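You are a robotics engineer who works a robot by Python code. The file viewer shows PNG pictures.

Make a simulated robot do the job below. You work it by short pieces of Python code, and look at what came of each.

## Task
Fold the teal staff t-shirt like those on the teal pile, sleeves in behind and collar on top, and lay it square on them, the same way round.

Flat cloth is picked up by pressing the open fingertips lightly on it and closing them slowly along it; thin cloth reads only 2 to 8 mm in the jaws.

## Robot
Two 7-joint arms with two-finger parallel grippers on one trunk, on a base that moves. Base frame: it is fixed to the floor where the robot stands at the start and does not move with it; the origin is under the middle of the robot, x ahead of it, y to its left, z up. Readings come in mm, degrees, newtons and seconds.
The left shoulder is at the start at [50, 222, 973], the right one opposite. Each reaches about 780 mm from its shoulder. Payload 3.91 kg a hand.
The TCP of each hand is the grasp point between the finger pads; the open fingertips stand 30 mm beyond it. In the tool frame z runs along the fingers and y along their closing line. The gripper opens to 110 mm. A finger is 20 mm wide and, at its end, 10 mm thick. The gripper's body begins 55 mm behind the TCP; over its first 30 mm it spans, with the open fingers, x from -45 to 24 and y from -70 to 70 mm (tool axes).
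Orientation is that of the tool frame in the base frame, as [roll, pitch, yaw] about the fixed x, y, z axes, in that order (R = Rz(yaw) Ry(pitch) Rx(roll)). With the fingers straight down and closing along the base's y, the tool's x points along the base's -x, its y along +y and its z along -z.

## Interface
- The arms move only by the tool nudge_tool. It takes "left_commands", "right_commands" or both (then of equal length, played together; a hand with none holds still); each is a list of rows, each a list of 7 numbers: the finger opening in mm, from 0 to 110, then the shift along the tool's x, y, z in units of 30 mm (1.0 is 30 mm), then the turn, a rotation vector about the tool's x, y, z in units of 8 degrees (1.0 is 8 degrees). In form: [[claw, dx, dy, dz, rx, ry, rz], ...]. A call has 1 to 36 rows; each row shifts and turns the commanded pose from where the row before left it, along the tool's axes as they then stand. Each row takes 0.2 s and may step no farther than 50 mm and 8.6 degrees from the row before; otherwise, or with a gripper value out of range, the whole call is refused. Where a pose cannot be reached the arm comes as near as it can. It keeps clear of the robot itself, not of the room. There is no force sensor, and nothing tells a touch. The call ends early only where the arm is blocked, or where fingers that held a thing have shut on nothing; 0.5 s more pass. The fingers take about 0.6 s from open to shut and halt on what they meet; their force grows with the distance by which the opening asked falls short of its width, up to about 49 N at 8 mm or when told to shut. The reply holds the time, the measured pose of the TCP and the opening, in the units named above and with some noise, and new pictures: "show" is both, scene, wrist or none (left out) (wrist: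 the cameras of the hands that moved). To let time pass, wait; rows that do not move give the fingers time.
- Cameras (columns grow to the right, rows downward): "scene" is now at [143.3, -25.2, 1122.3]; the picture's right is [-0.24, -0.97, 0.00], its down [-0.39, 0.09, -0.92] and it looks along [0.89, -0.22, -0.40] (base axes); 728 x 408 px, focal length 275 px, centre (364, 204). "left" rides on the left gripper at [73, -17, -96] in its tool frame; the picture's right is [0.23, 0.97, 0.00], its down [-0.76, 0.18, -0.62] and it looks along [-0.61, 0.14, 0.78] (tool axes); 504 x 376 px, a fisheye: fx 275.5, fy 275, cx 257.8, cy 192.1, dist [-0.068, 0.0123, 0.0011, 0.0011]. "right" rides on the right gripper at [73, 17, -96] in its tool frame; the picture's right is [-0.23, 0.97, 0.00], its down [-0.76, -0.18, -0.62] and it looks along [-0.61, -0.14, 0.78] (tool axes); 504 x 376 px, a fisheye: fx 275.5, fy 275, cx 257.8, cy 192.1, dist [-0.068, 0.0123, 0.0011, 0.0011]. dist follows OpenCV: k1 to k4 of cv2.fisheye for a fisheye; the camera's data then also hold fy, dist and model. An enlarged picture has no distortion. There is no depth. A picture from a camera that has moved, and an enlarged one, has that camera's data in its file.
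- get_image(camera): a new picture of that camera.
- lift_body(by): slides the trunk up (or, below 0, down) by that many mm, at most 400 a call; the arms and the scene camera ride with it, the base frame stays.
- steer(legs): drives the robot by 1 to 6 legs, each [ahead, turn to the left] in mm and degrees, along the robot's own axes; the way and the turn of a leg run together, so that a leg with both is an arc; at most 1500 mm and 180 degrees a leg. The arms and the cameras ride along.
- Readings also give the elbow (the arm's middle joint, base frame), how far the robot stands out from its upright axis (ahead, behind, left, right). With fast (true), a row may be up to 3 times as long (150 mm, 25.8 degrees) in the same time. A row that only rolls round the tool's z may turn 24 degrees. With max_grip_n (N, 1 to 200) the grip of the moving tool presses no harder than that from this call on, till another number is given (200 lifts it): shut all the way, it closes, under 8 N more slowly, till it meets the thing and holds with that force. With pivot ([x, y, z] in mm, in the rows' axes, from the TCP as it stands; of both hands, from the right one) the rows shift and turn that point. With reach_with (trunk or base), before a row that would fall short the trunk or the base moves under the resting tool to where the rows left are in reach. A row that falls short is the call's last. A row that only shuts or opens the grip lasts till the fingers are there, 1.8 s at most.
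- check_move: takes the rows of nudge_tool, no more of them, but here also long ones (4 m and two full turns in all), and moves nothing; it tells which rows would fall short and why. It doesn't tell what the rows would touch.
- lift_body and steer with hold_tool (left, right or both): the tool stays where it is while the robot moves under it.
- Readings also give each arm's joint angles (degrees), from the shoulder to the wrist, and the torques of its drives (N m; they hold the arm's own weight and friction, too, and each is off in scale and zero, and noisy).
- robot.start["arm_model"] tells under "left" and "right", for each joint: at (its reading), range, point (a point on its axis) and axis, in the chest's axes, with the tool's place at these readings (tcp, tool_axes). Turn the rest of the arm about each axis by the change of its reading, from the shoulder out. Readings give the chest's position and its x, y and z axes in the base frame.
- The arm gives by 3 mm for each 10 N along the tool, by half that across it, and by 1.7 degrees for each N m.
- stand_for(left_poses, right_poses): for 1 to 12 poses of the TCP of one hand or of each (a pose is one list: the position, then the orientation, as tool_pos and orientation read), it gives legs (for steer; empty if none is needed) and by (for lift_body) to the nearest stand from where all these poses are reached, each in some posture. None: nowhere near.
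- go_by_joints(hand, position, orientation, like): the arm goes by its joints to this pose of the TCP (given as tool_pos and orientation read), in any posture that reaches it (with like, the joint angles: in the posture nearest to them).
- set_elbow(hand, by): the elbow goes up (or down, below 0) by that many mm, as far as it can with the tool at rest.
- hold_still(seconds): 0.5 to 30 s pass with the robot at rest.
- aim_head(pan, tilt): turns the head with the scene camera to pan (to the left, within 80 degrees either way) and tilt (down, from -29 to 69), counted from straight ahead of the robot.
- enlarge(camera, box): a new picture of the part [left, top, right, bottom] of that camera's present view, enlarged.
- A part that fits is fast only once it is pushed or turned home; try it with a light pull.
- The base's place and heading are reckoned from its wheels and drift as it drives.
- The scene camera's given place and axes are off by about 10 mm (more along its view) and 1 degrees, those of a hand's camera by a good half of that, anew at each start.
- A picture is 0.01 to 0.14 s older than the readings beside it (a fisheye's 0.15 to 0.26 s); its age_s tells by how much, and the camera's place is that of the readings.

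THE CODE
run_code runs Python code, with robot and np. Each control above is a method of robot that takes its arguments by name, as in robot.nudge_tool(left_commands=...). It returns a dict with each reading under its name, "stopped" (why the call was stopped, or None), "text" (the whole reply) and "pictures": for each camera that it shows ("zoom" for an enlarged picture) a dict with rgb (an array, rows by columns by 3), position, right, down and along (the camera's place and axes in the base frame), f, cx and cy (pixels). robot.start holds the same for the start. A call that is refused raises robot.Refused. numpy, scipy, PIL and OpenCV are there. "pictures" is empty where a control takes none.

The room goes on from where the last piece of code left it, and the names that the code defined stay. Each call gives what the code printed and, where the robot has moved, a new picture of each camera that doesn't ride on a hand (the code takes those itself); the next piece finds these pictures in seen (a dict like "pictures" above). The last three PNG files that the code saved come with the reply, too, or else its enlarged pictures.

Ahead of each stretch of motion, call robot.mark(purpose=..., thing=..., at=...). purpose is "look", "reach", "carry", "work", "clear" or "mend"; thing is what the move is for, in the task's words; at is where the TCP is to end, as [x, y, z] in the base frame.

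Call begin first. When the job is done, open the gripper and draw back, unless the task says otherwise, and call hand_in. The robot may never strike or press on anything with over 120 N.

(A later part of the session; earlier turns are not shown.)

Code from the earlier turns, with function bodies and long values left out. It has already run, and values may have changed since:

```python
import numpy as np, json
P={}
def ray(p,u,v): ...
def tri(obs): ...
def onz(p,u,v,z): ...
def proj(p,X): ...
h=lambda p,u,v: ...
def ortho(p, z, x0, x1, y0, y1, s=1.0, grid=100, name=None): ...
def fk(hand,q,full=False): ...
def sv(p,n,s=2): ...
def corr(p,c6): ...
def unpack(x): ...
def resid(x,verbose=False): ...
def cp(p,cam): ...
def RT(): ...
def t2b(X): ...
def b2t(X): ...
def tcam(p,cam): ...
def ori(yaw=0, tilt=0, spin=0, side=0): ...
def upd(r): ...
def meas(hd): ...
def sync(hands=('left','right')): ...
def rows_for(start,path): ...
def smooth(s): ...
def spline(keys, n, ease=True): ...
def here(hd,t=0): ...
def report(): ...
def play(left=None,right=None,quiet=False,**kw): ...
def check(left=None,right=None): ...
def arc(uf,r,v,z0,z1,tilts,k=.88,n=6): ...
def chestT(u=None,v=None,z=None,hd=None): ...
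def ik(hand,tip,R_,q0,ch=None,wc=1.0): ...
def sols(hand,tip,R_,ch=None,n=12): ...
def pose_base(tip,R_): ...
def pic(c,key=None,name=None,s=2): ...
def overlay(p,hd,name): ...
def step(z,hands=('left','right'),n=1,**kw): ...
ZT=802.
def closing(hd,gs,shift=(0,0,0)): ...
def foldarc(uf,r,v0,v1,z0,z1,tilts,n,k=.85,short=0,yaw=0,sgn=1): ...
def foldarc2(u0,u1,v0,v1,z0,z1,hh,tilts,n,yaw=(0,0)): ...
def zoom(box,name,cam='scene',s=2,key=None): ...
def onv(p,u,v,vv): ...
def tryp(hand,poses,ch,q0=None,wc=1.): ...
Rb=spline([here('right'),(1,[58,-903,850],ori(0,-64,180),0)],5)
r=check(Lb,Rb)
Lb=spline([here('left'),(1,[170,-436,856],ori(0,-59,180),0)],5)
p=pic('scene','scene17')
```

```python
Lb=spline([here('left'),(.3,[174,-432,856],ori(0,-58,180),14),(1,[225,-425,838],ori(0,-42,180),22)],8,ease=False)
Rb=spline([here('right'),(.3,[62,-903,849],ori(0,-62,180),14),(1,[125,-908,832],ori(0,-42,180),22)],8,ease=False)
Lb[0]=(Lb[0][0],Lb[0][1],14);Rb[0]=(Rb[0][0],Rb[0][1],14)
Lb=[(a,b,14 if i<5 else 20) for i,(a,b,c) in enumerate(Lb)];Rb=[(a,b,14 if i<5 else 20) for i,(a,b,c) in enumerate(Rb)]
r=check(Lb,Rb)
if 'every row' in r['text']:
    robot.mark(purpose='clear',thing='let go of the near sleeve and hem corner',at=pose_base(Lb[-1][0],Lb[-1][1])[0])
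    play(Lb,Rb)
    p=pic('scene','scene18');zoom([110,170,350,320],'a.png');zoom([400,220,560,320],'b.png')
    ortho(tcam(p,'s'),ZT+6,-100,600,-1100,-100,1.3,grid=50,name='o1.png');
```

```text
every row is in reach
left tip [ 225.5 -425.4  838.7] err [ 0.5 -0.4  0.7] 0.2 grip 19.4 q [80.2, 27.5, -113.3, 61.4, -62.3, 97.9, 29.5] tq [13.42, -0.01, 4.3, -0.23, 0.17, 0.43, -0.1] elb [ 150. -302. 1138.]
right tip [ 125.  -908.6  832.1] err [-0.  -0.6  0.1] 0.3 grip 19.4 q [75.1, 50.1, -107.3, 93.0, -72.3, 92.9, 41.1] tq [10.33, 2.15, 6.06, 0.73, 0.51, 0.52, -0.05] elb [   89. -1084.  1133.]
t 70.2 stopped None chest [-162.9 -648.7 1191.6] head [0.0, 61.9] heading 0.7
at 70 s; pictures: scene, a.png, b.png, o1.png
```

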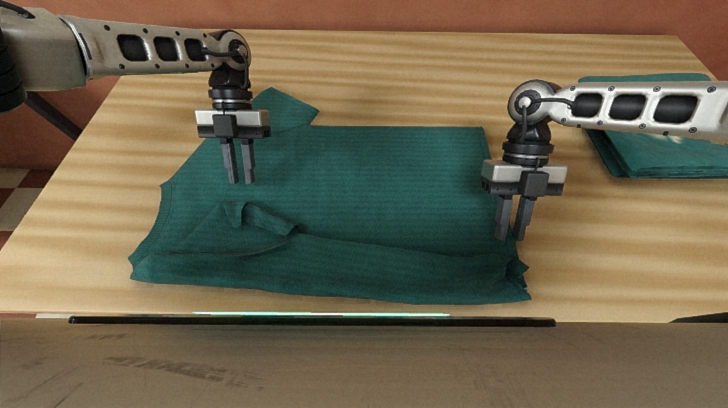

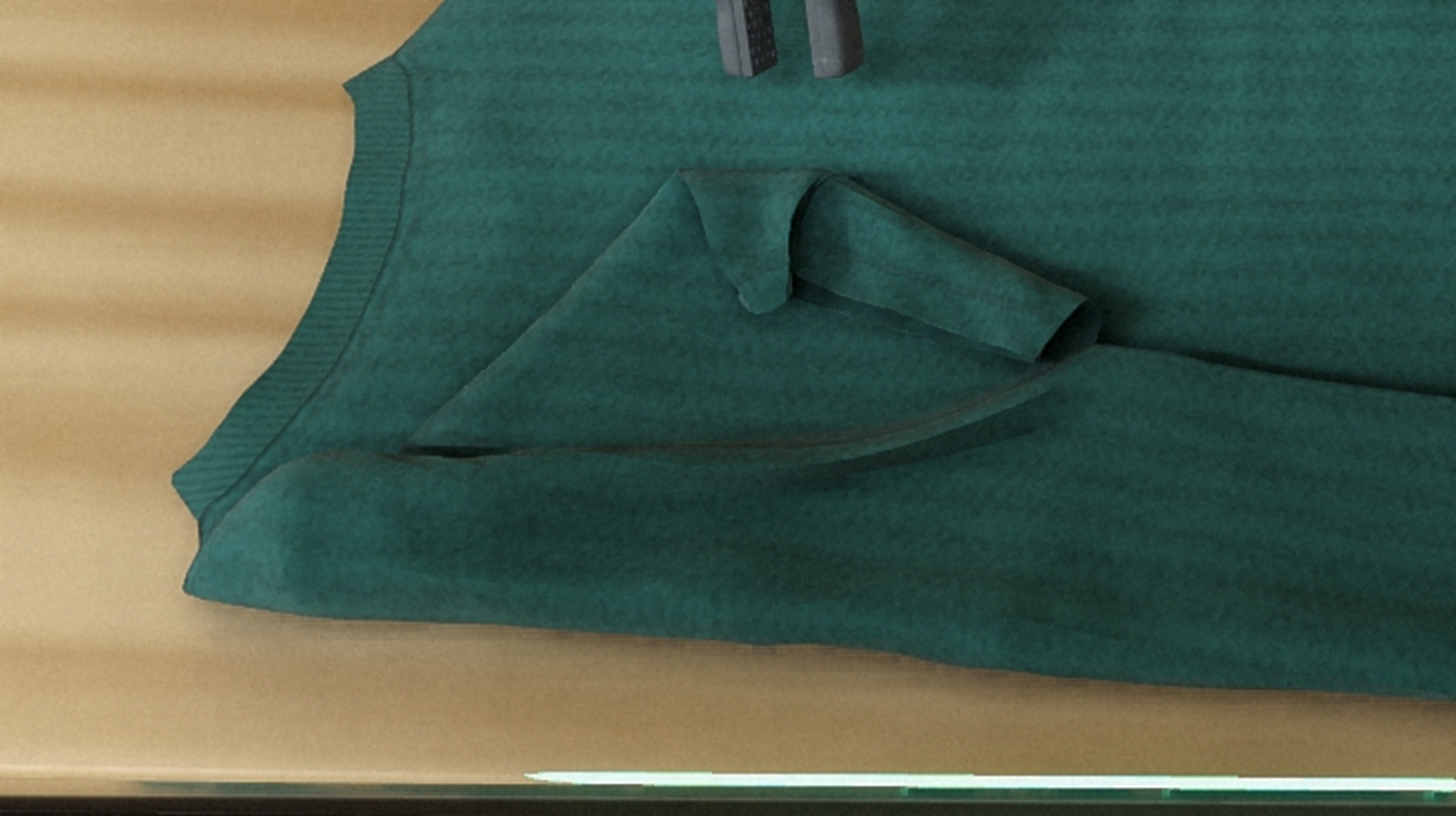

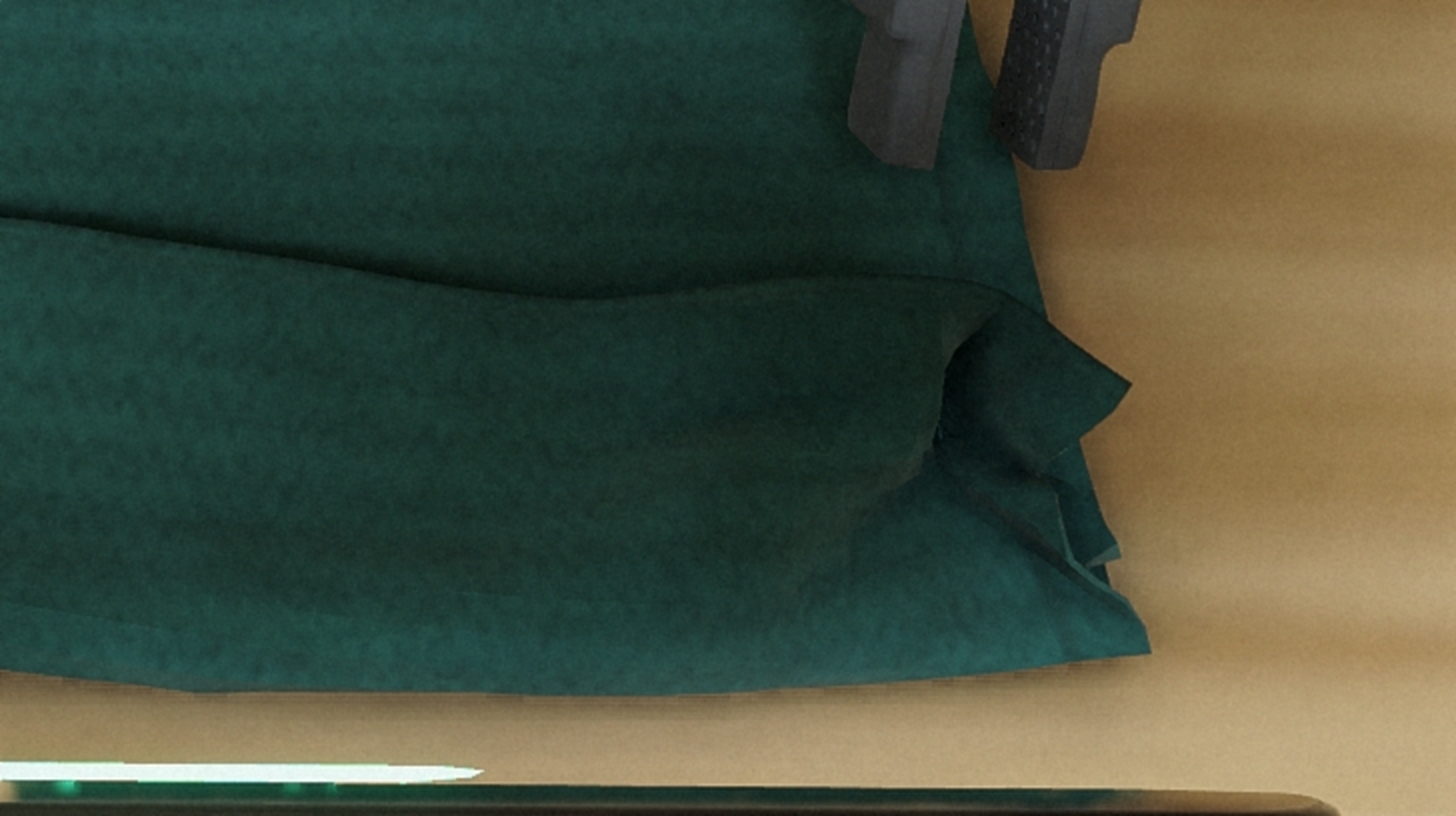

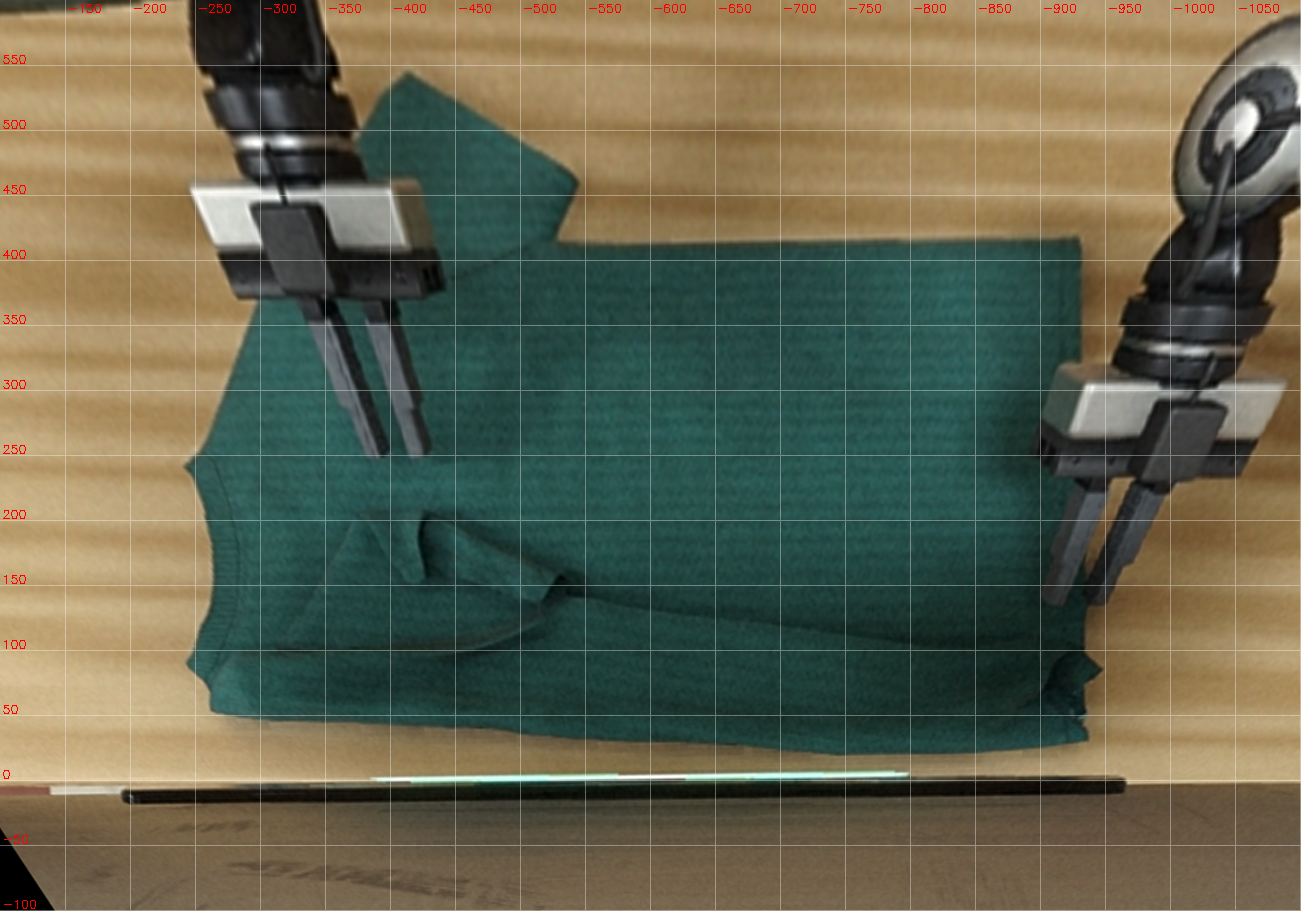

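```python
pic('left','left18');pic('right','right18')
zoom([60,20,460,200],'a.png',cam='left',s=2.5,key='lz18');zoom([100,20,400,200],'b.png',cam='right',s=2.5,key='rz18')
print(P['lz18']['rgb'].shape)
sv(P['left18'],'c.png')
```

```text
(504, 504, 3)
at 70 s; pictures: a.png, b.png, c.png
```

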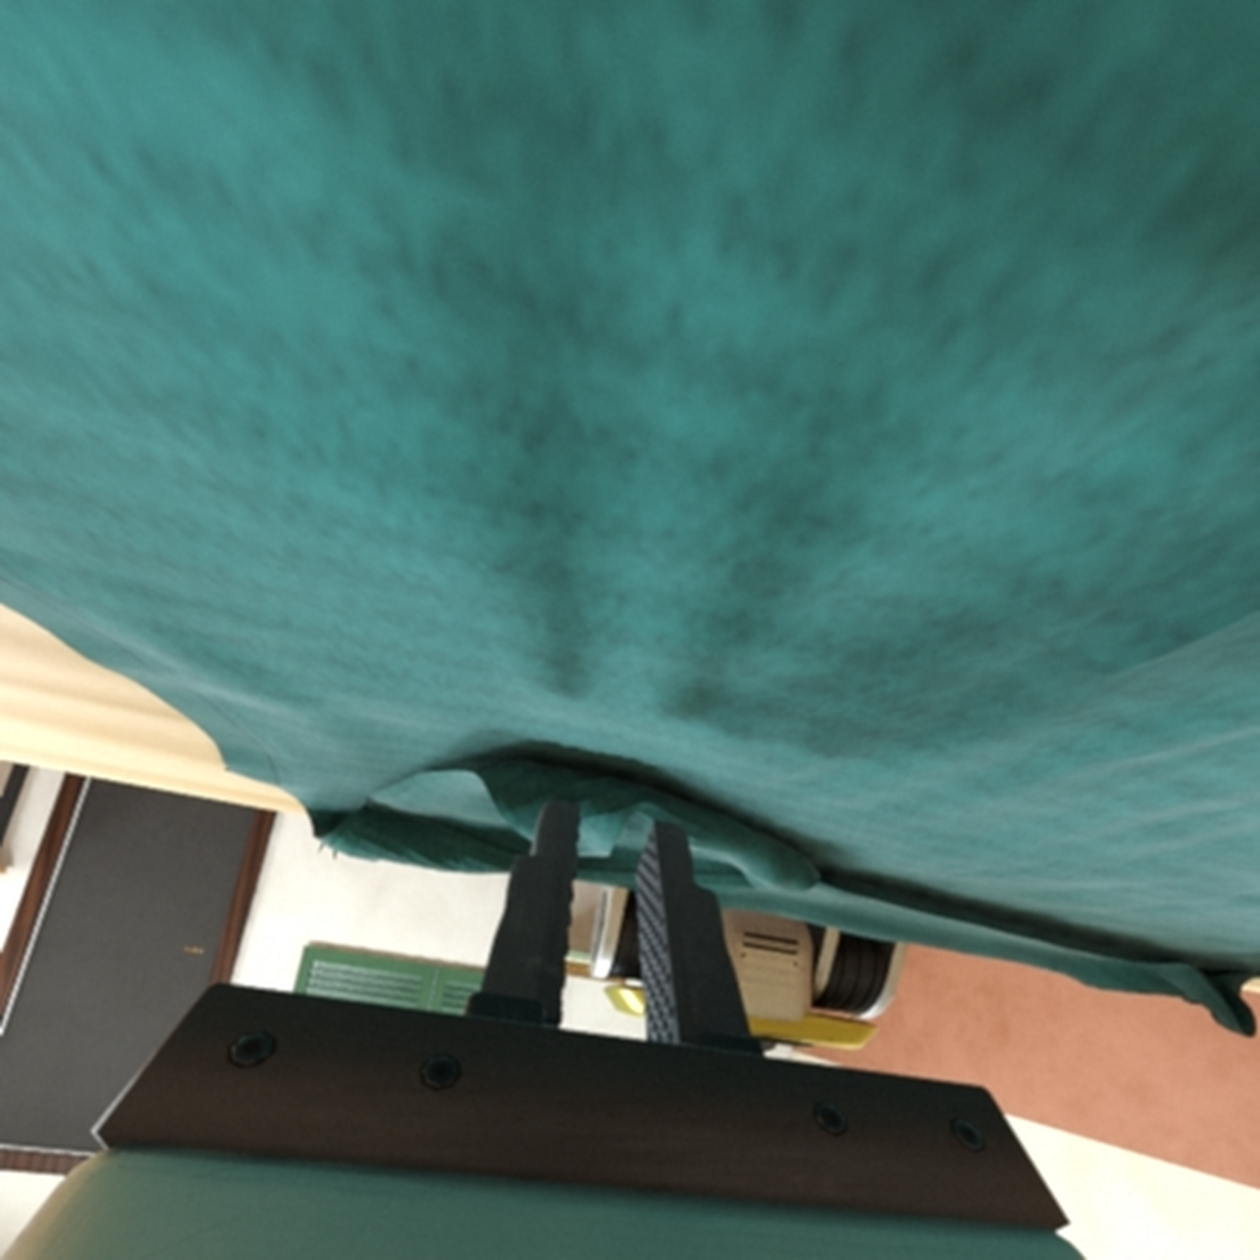

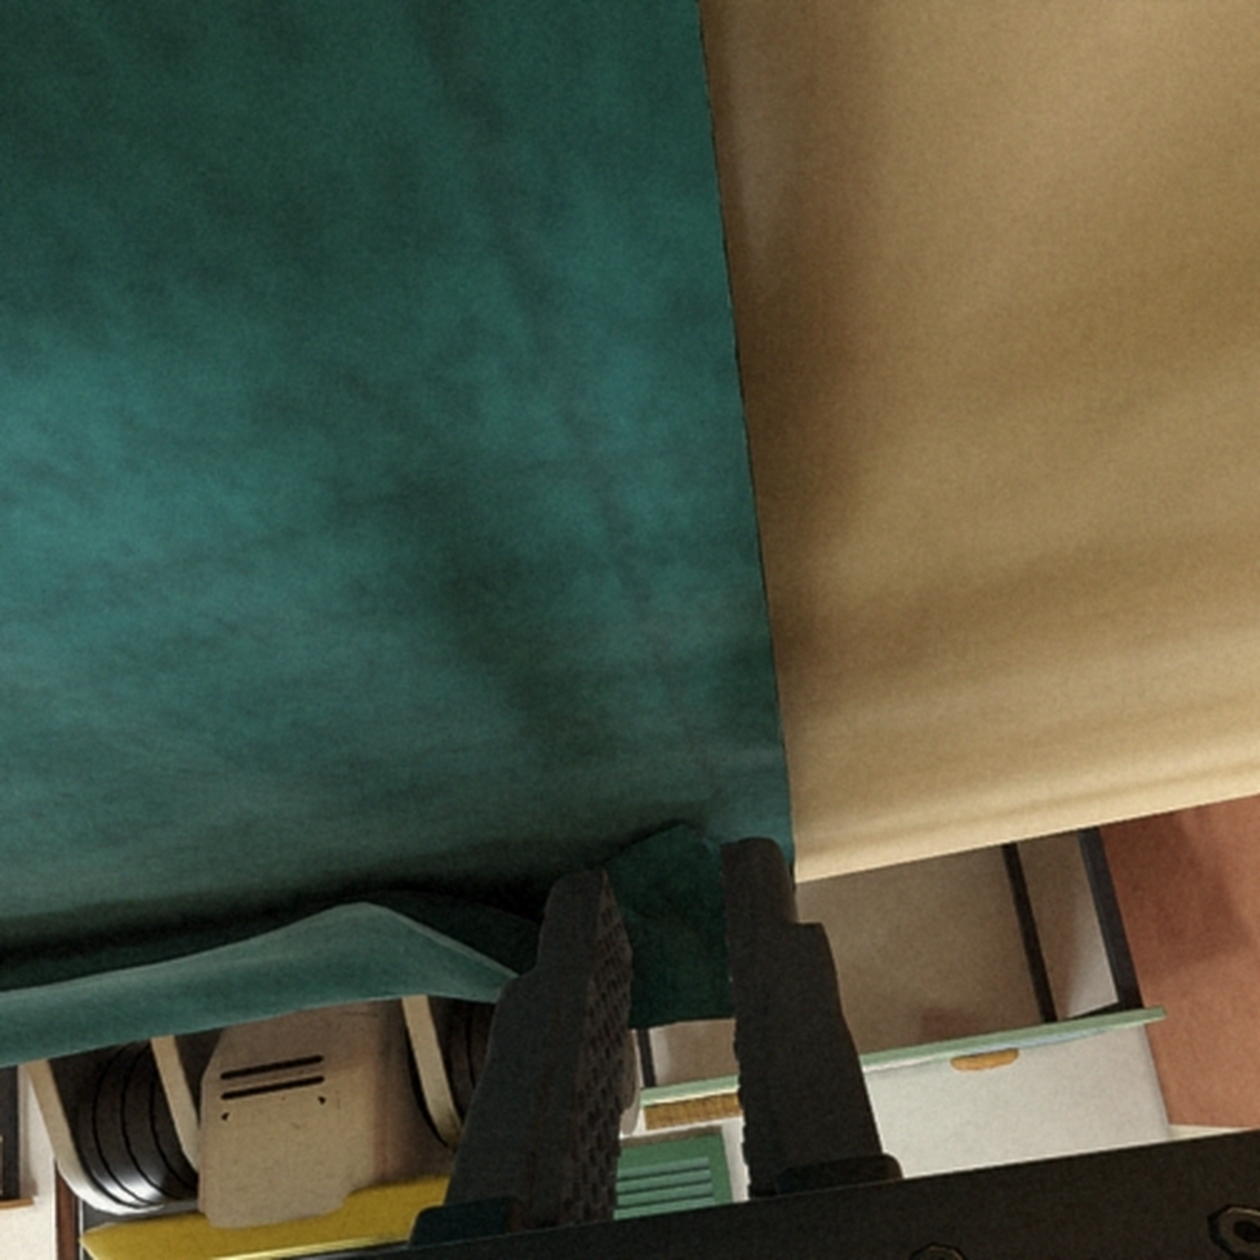

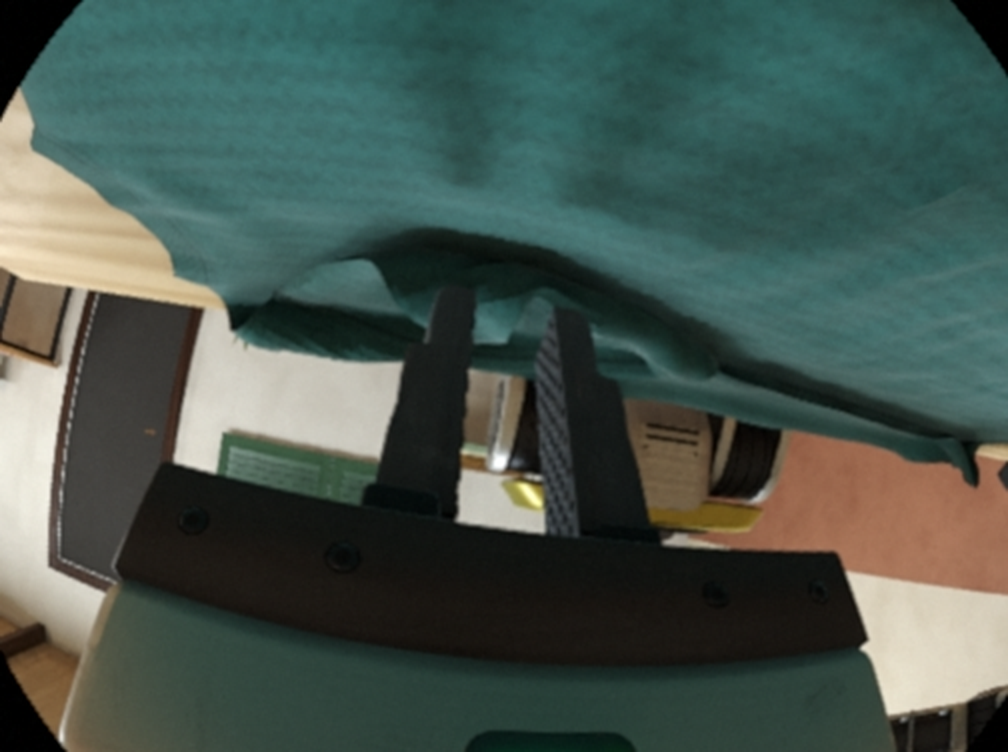

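```python
lz=tcam(P['lz18'],'l');rz=tcam(P['rz18'],'r')
def onu(p,a,b,uu,s=2.5):
    o,d=ray(p,a/s-.3,b/s-.3);return (o+d*(uu-o[0])/d[0]).round()
print('cam',lz['position'].round(),rz['position'].round())
print('wave crest',onu(lz,330,850,85),onu(lz,420,865,88),onu(lz,500,872,90),onu(lz,700,890,92))
print('wave foot/sleeve',onu(lz,370,800,100),onu(lz,440,772,160))
print('neck pt',onu(lz,313,815,90))
print('dog ear',onu(lz,600,855,150),onu(lz,490,780,203),onu(lz,530,755,200))
print('cuff low',onu(lz,800,888,145), 'side edge',onu(lz,1000,950,120),onu(lz,1000,925,122))
print('hem corner',onu(rz,700,1025,82),onu(rz,365,905,100),onu(rz,200,1025,40),onu(rz,50,990,110))
```

```text
cam [ 376. -410.  885.] [ 271. -928.  875.]
wave crest [  85. -296.  837.] [  88. -343.  837.] [  90. -385.  833.] [  92. -499.  823.]
wave foot/sleeve [ 100. -315.  810.] [ 160. -360.  809.]
neck pt [  90. -286.  821.]
dog ear [ 150. -432.  829.] [ 203. -386.  823.] [ 200. -397.  810.]
cuff low [ 145. -532.  825.] side edge [ 120. -670.  832.] [ 122. -668.  818.]
hem corner [  82. -905.  852.] [ 100. -834.  814.] [  40. -740.  821.] [ 110. -759.  822.]
at 70 s; pictures: none, as the robot has not moved
```

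```python
L1=spline([here('left'),(.45,[180,-392,858],ori(0,-22,180),70),(.8,[126,-358,838],ori(0,-8,180),96),(1,[116,-356,814],ori(0,-5,180),96)],12)
R1=spline([here('right'),(.45,[98,-902,872],ori(0,-24,180),30),(.8,[50,-898,852],ori(0,-8,180),30),(1,[46,-898,819],ori(0,-2,180),30)],12)
L2=spline([(0,)+L1[-1],(.85,[32,-356,813],ori(0,-8,180),96),(1,[24,-356,830],ori(0,-9,180),96)],11,ease=False)
R2=spline([(0,)+R1[-1],(.3,[76,-898,812],ori(0,-2,180),30),(.85,[150,-898,812],ori(0,-2,180),30),(1,[168,-898,832],ori(0,-2,180),30)],11,ease=False)
L3=spline([(0,)+L2[-1],(.5,[55,-385,862],ori(0,-8,180),80),(1,[112,-438,856],ori(-15,-4,180),60)],6,ease=False)
R3=spline([(0,)+R2[-1],(1,[250,-905,875],ori(0,0,180),36)],6,ease=False)
r=check(L1+L2+L3,R1+R2+R3)
if 'every row' in r['text']:
    robot.mark(purpose='work',thing='smooth the near flap at the shoulder and the hem',at=pose_base(L2[-1][0],L2[-1][1])[0])
    play(L1+L2+L3,R1+R2+R3)
    p=pic('scene','scene19');pic('left','left19','a.png');zoom([400,220,560,320],'b.png')
    ortho(tcam(p,'s'),ZT+6,-100,600,-1100,-100,1.3,grid=50,name='o1.png');
```

```text
every row is in reach
left tip [ 112.3 -438.7  856. ] err [ 0.3 -0.7 -0. ] 0.2 grip 59.8 q [87.2, 57.8, -115.3, 133.1, -107.0, 73.1, 62.1] tq [7.81, 0.19, 4.75, 1.89, -0.04, -0.12, -0.03] elb [  55. -181. 1175.]
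right tip [ 249.2 -904.8  875.4] err [-0.8  0.2  0.4] 0.3 grip 35.6 q [84.8, 58.4, -102.3, 108.3, -97.7, 75.3, 51.8] tq [9.57, 1.2, 7.41, 0.33, -0.16, -0.06, -0.09] elb [   64. -1111.  1172.]
t 76.5 stopped None chest [-163.2 -648.4 1191.8] head [0.0, 61.9] heading 0.7
at 76 s; pictures: scene, a.png, b.png, o1.png
```

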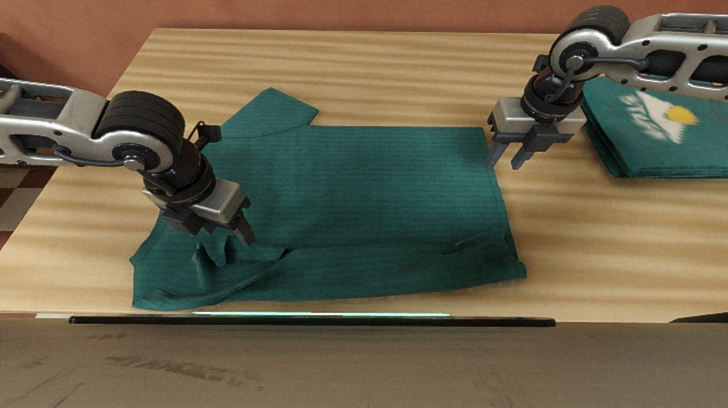

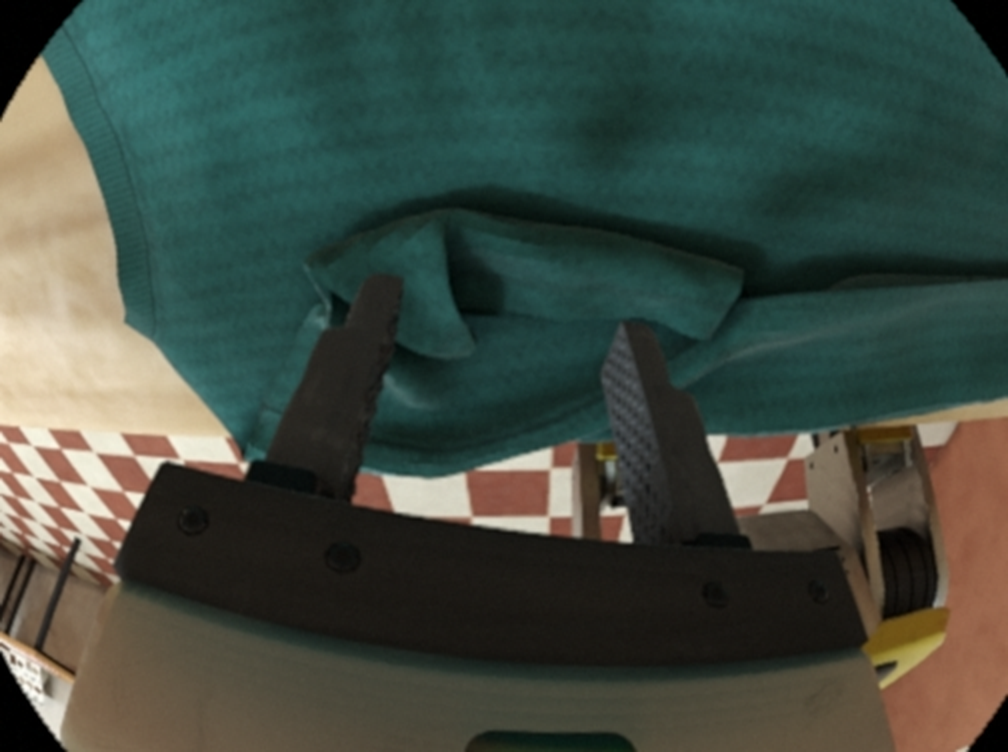

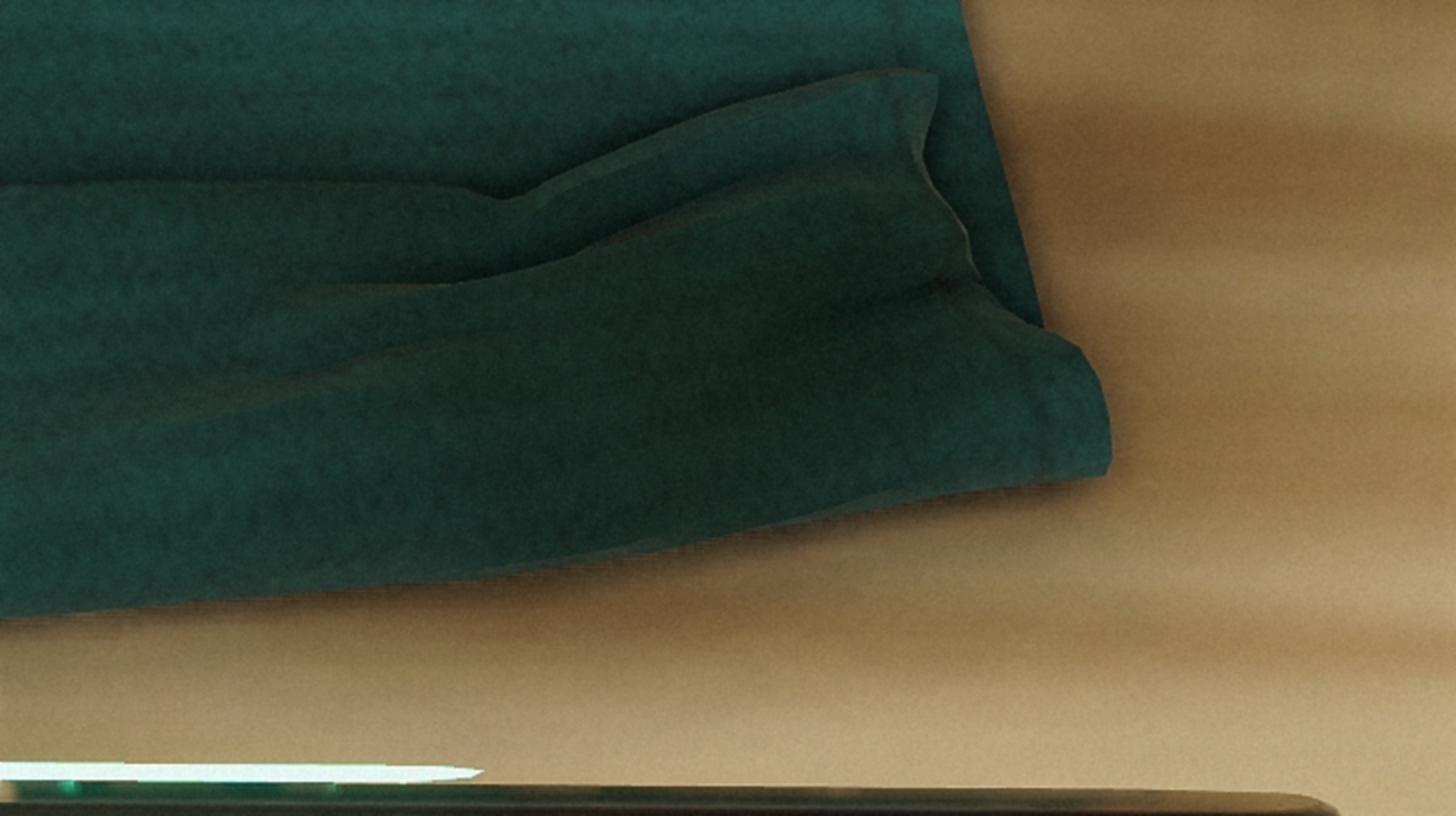

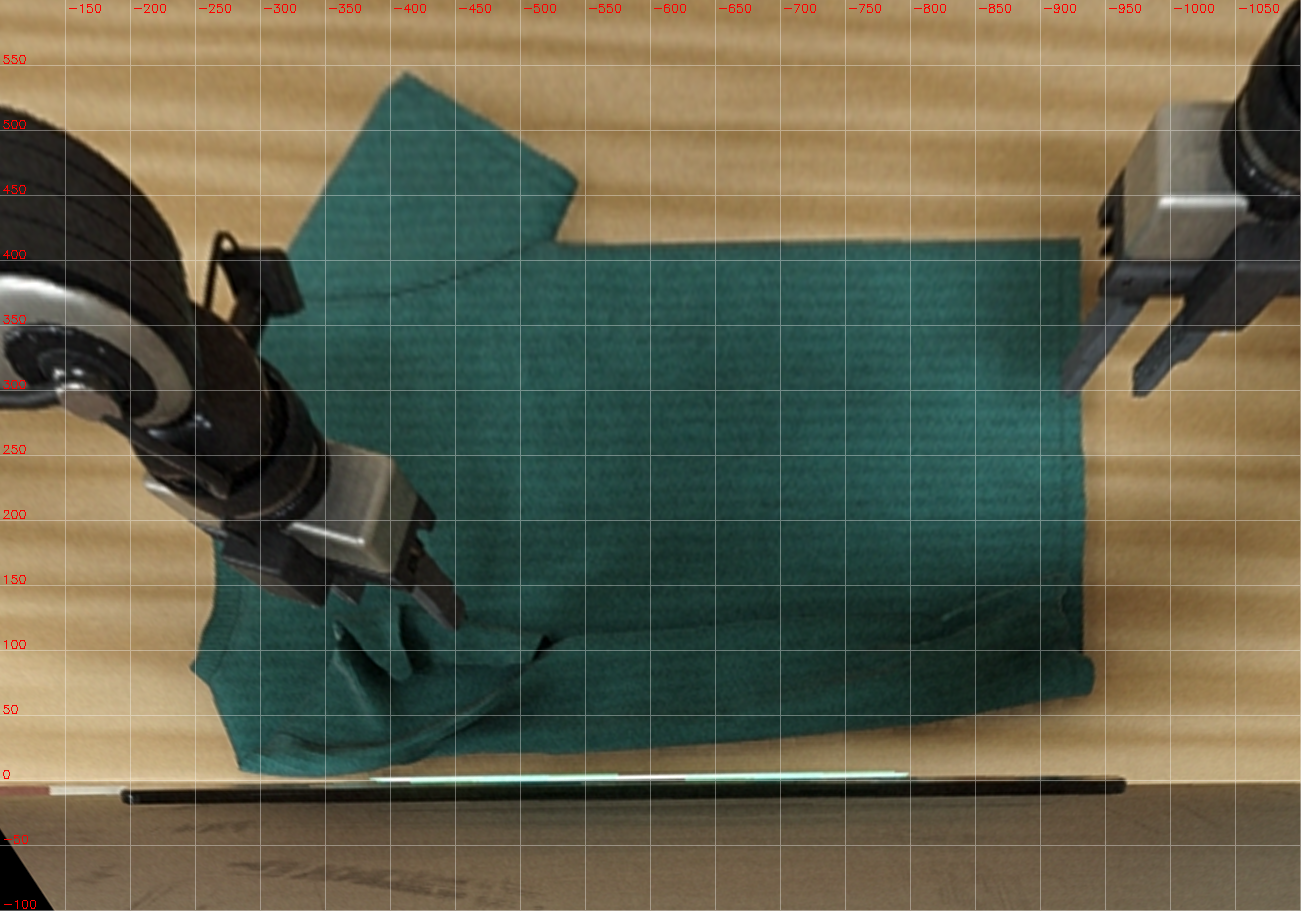

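```python
zoom([120,205,320,320],'a.png',key='z19');zoom([130,80,400,260],'b.png',cam='left',key='lz19',s=2.5);pic('right','right19','c.png');
```

```text
at 76 s; pictures: a.png, b.png, c.png
```

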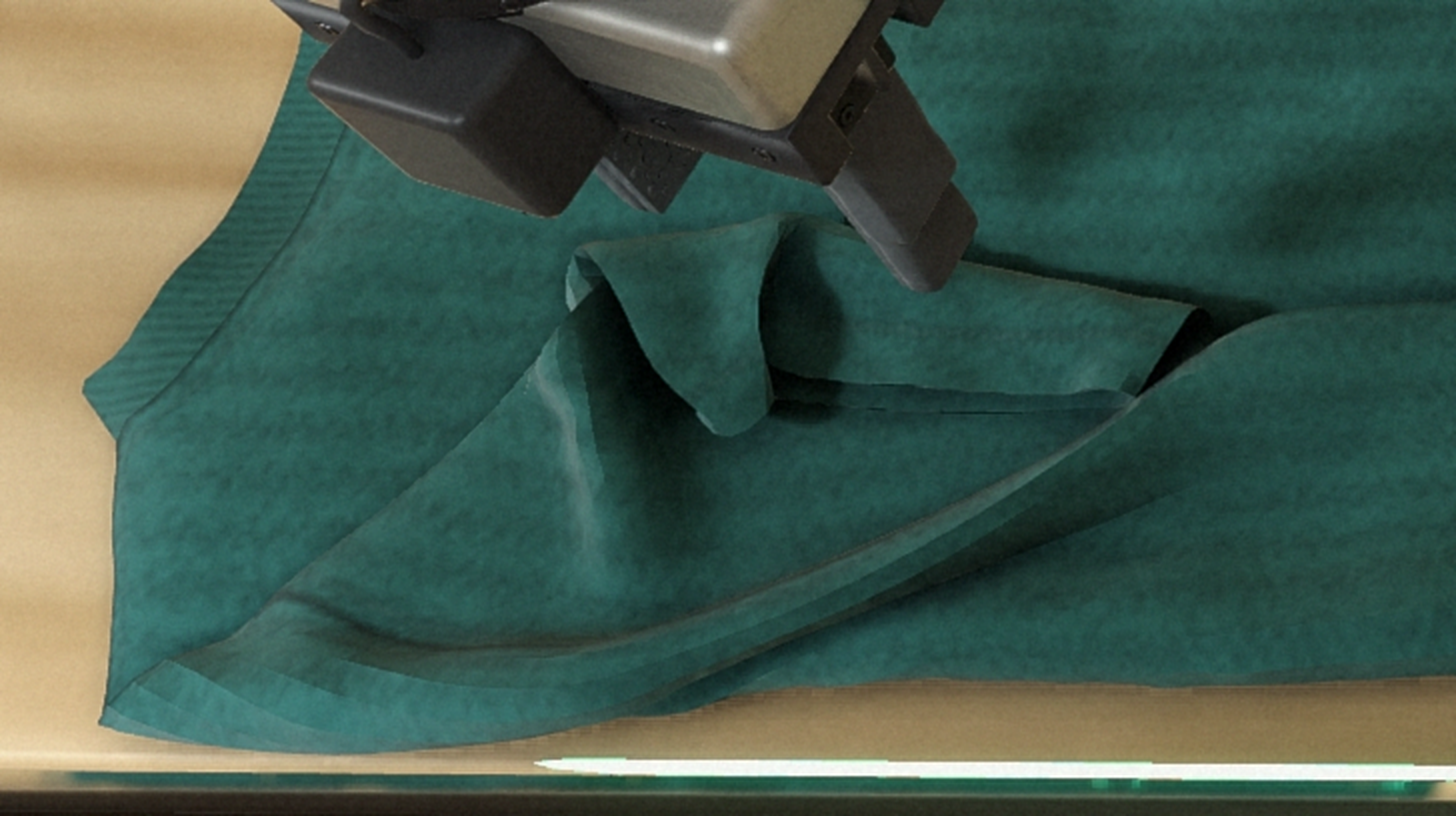

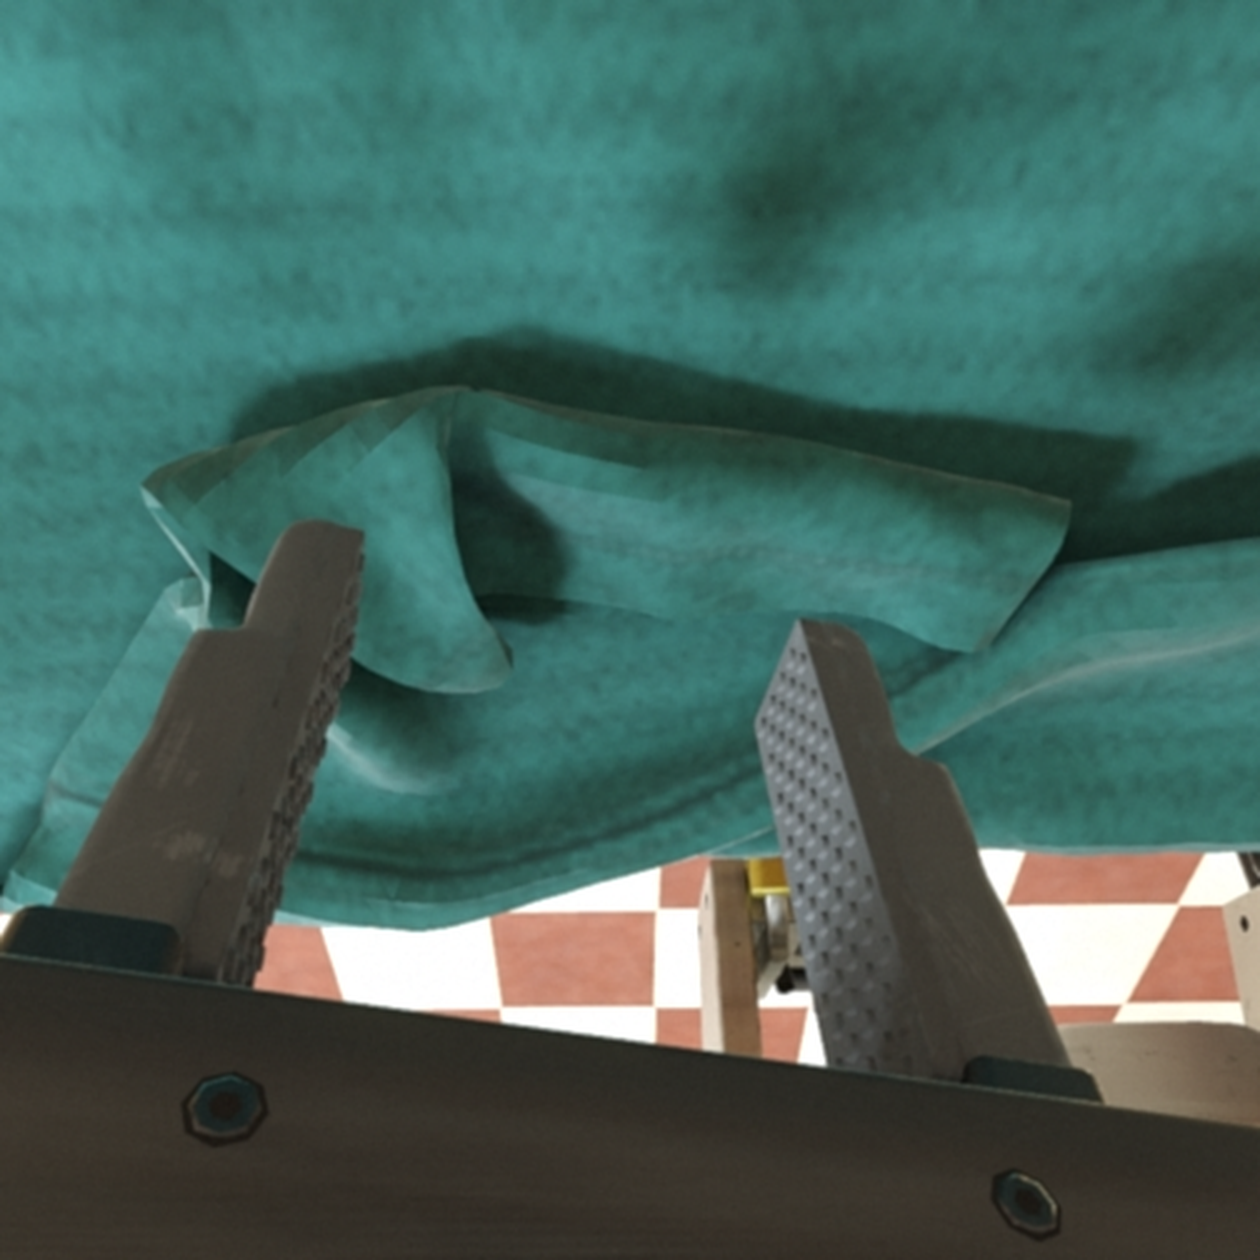

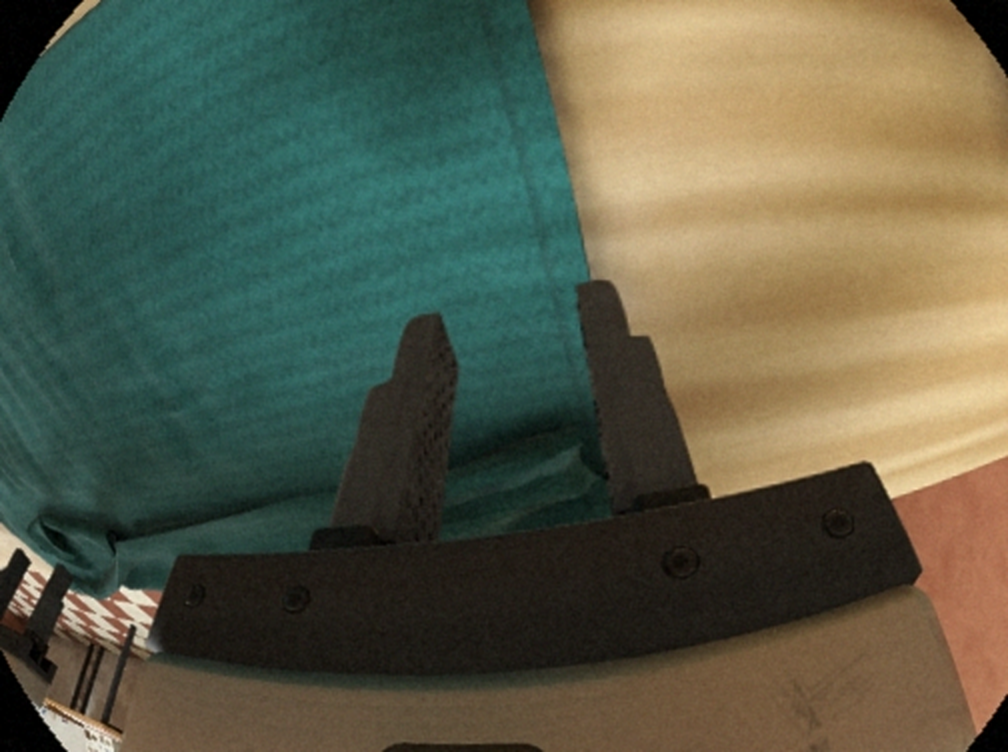

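```python
def spread_pose(Pin,deg,g,dz,Rref):
    d=np.array([np.cos(np.radians(deg)),np.sin(np.radians(deg)),0]);Z=np.array([0,0,1.])
    a=np.arcsin(dz/(g+10));c=d*np.cos(a)+Z*np.sin(a);z=d*np.sin(a)-Z*np.cos(a)
    y=c if c@Rref[:,1]>0 else -c
    return (np.array(Pin,float)+c*(g/2+5),np.stack([np.cross(y,z),y,z],1),g)
def spread(Pin,deg,g0,g1,dz0,dz1,Rref,n):
    return [spread_pose(Pin,deg,g0+(g1-g0)*i/n,dz0+(dz1-dz0)*i/n,Rref) for i in range(1,n+1)]
RL90=ori(0,0,270);RR90=ori(0,0,90)
a0=spread_pose([145,-900,830],180,16,5,RR90);a1=spread_pose([140,-900,812],180,16,5,RR90);a2=spread_pose([126,-900,802.5],180,16,6,RR90)
R1=spline([here('right'),(.7,)+a0,(.85,)+a1,(1,)+a2],18,ease=False)
R2=spread([126,-900,802.5],180,16,104,6,8,RR90,11)
e=R2[-1];R3=spline([(0,)+e,(.4,e[0]+[0,0,25],e[1],104),(1,[150,-905,885],RR90,70)],7,ease=False)
L1=spline([here('left'),(.75,[70,-428,846],ori(0,-4,270),0),(1,[70,-428,812],ori(0,-3,270),0)],18,ease=False)
L2=spline([(0,)+L1[-1],(1,[140,-434,812],ori(0,0,270),0)],11)
L3=[L2[-1]]*7
r=check(L1+L2+L3,R1+R2+R3)
if 'every row' in r['text']:
    robot.mark(purpose='mend',thing='smooth the near flap: sleeve forward, hem fold out',at=pose_base(L2[-1][0],L2[-1][1])[0])
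    play(L1+L2+L3,R1+R2+R3)
    p=pic('scene','scene20');zoom([120,170,350,320],'a.png');zoom([380,210,560,320],'b.png')
    ortho(tcam(p,'s'),ZT+6,-100,600,-1100,-100,1.3,grid=50,name='o1.png');
```

```text
every row is in reach
left tip [ 139.5 -434.4  812.5] err [-0.5 -0.4  0.5] 0.2 grip 0.0 q [84.9, 55.1, -121.0, 126.0, -114.7, 64.3, -13.1] tq [8.7, 0.52, 4.47, 2.07, -0.11, -0.08, -0.04] elb [  65. -190. 1165.]
right tip [ 149.4 -904.9  886. ] err [-0.6  0.1  1. ] 0.4 grip 69.8 q [86.1, 71.1, -105.9, 131.5, -104.0, 76.5, -27.2] tq [6.22, 1.59, 5.62, 0.79, -0.13, -0.12, -0.07] elb [    7. -1144.  1179.]
t 84.3 stopped None chest [-163.  -648.7 1192. ] head [0.0, 61.9] heading 0.7
at 84 s; pictures: scene, a.png, b.png, o1.png
```

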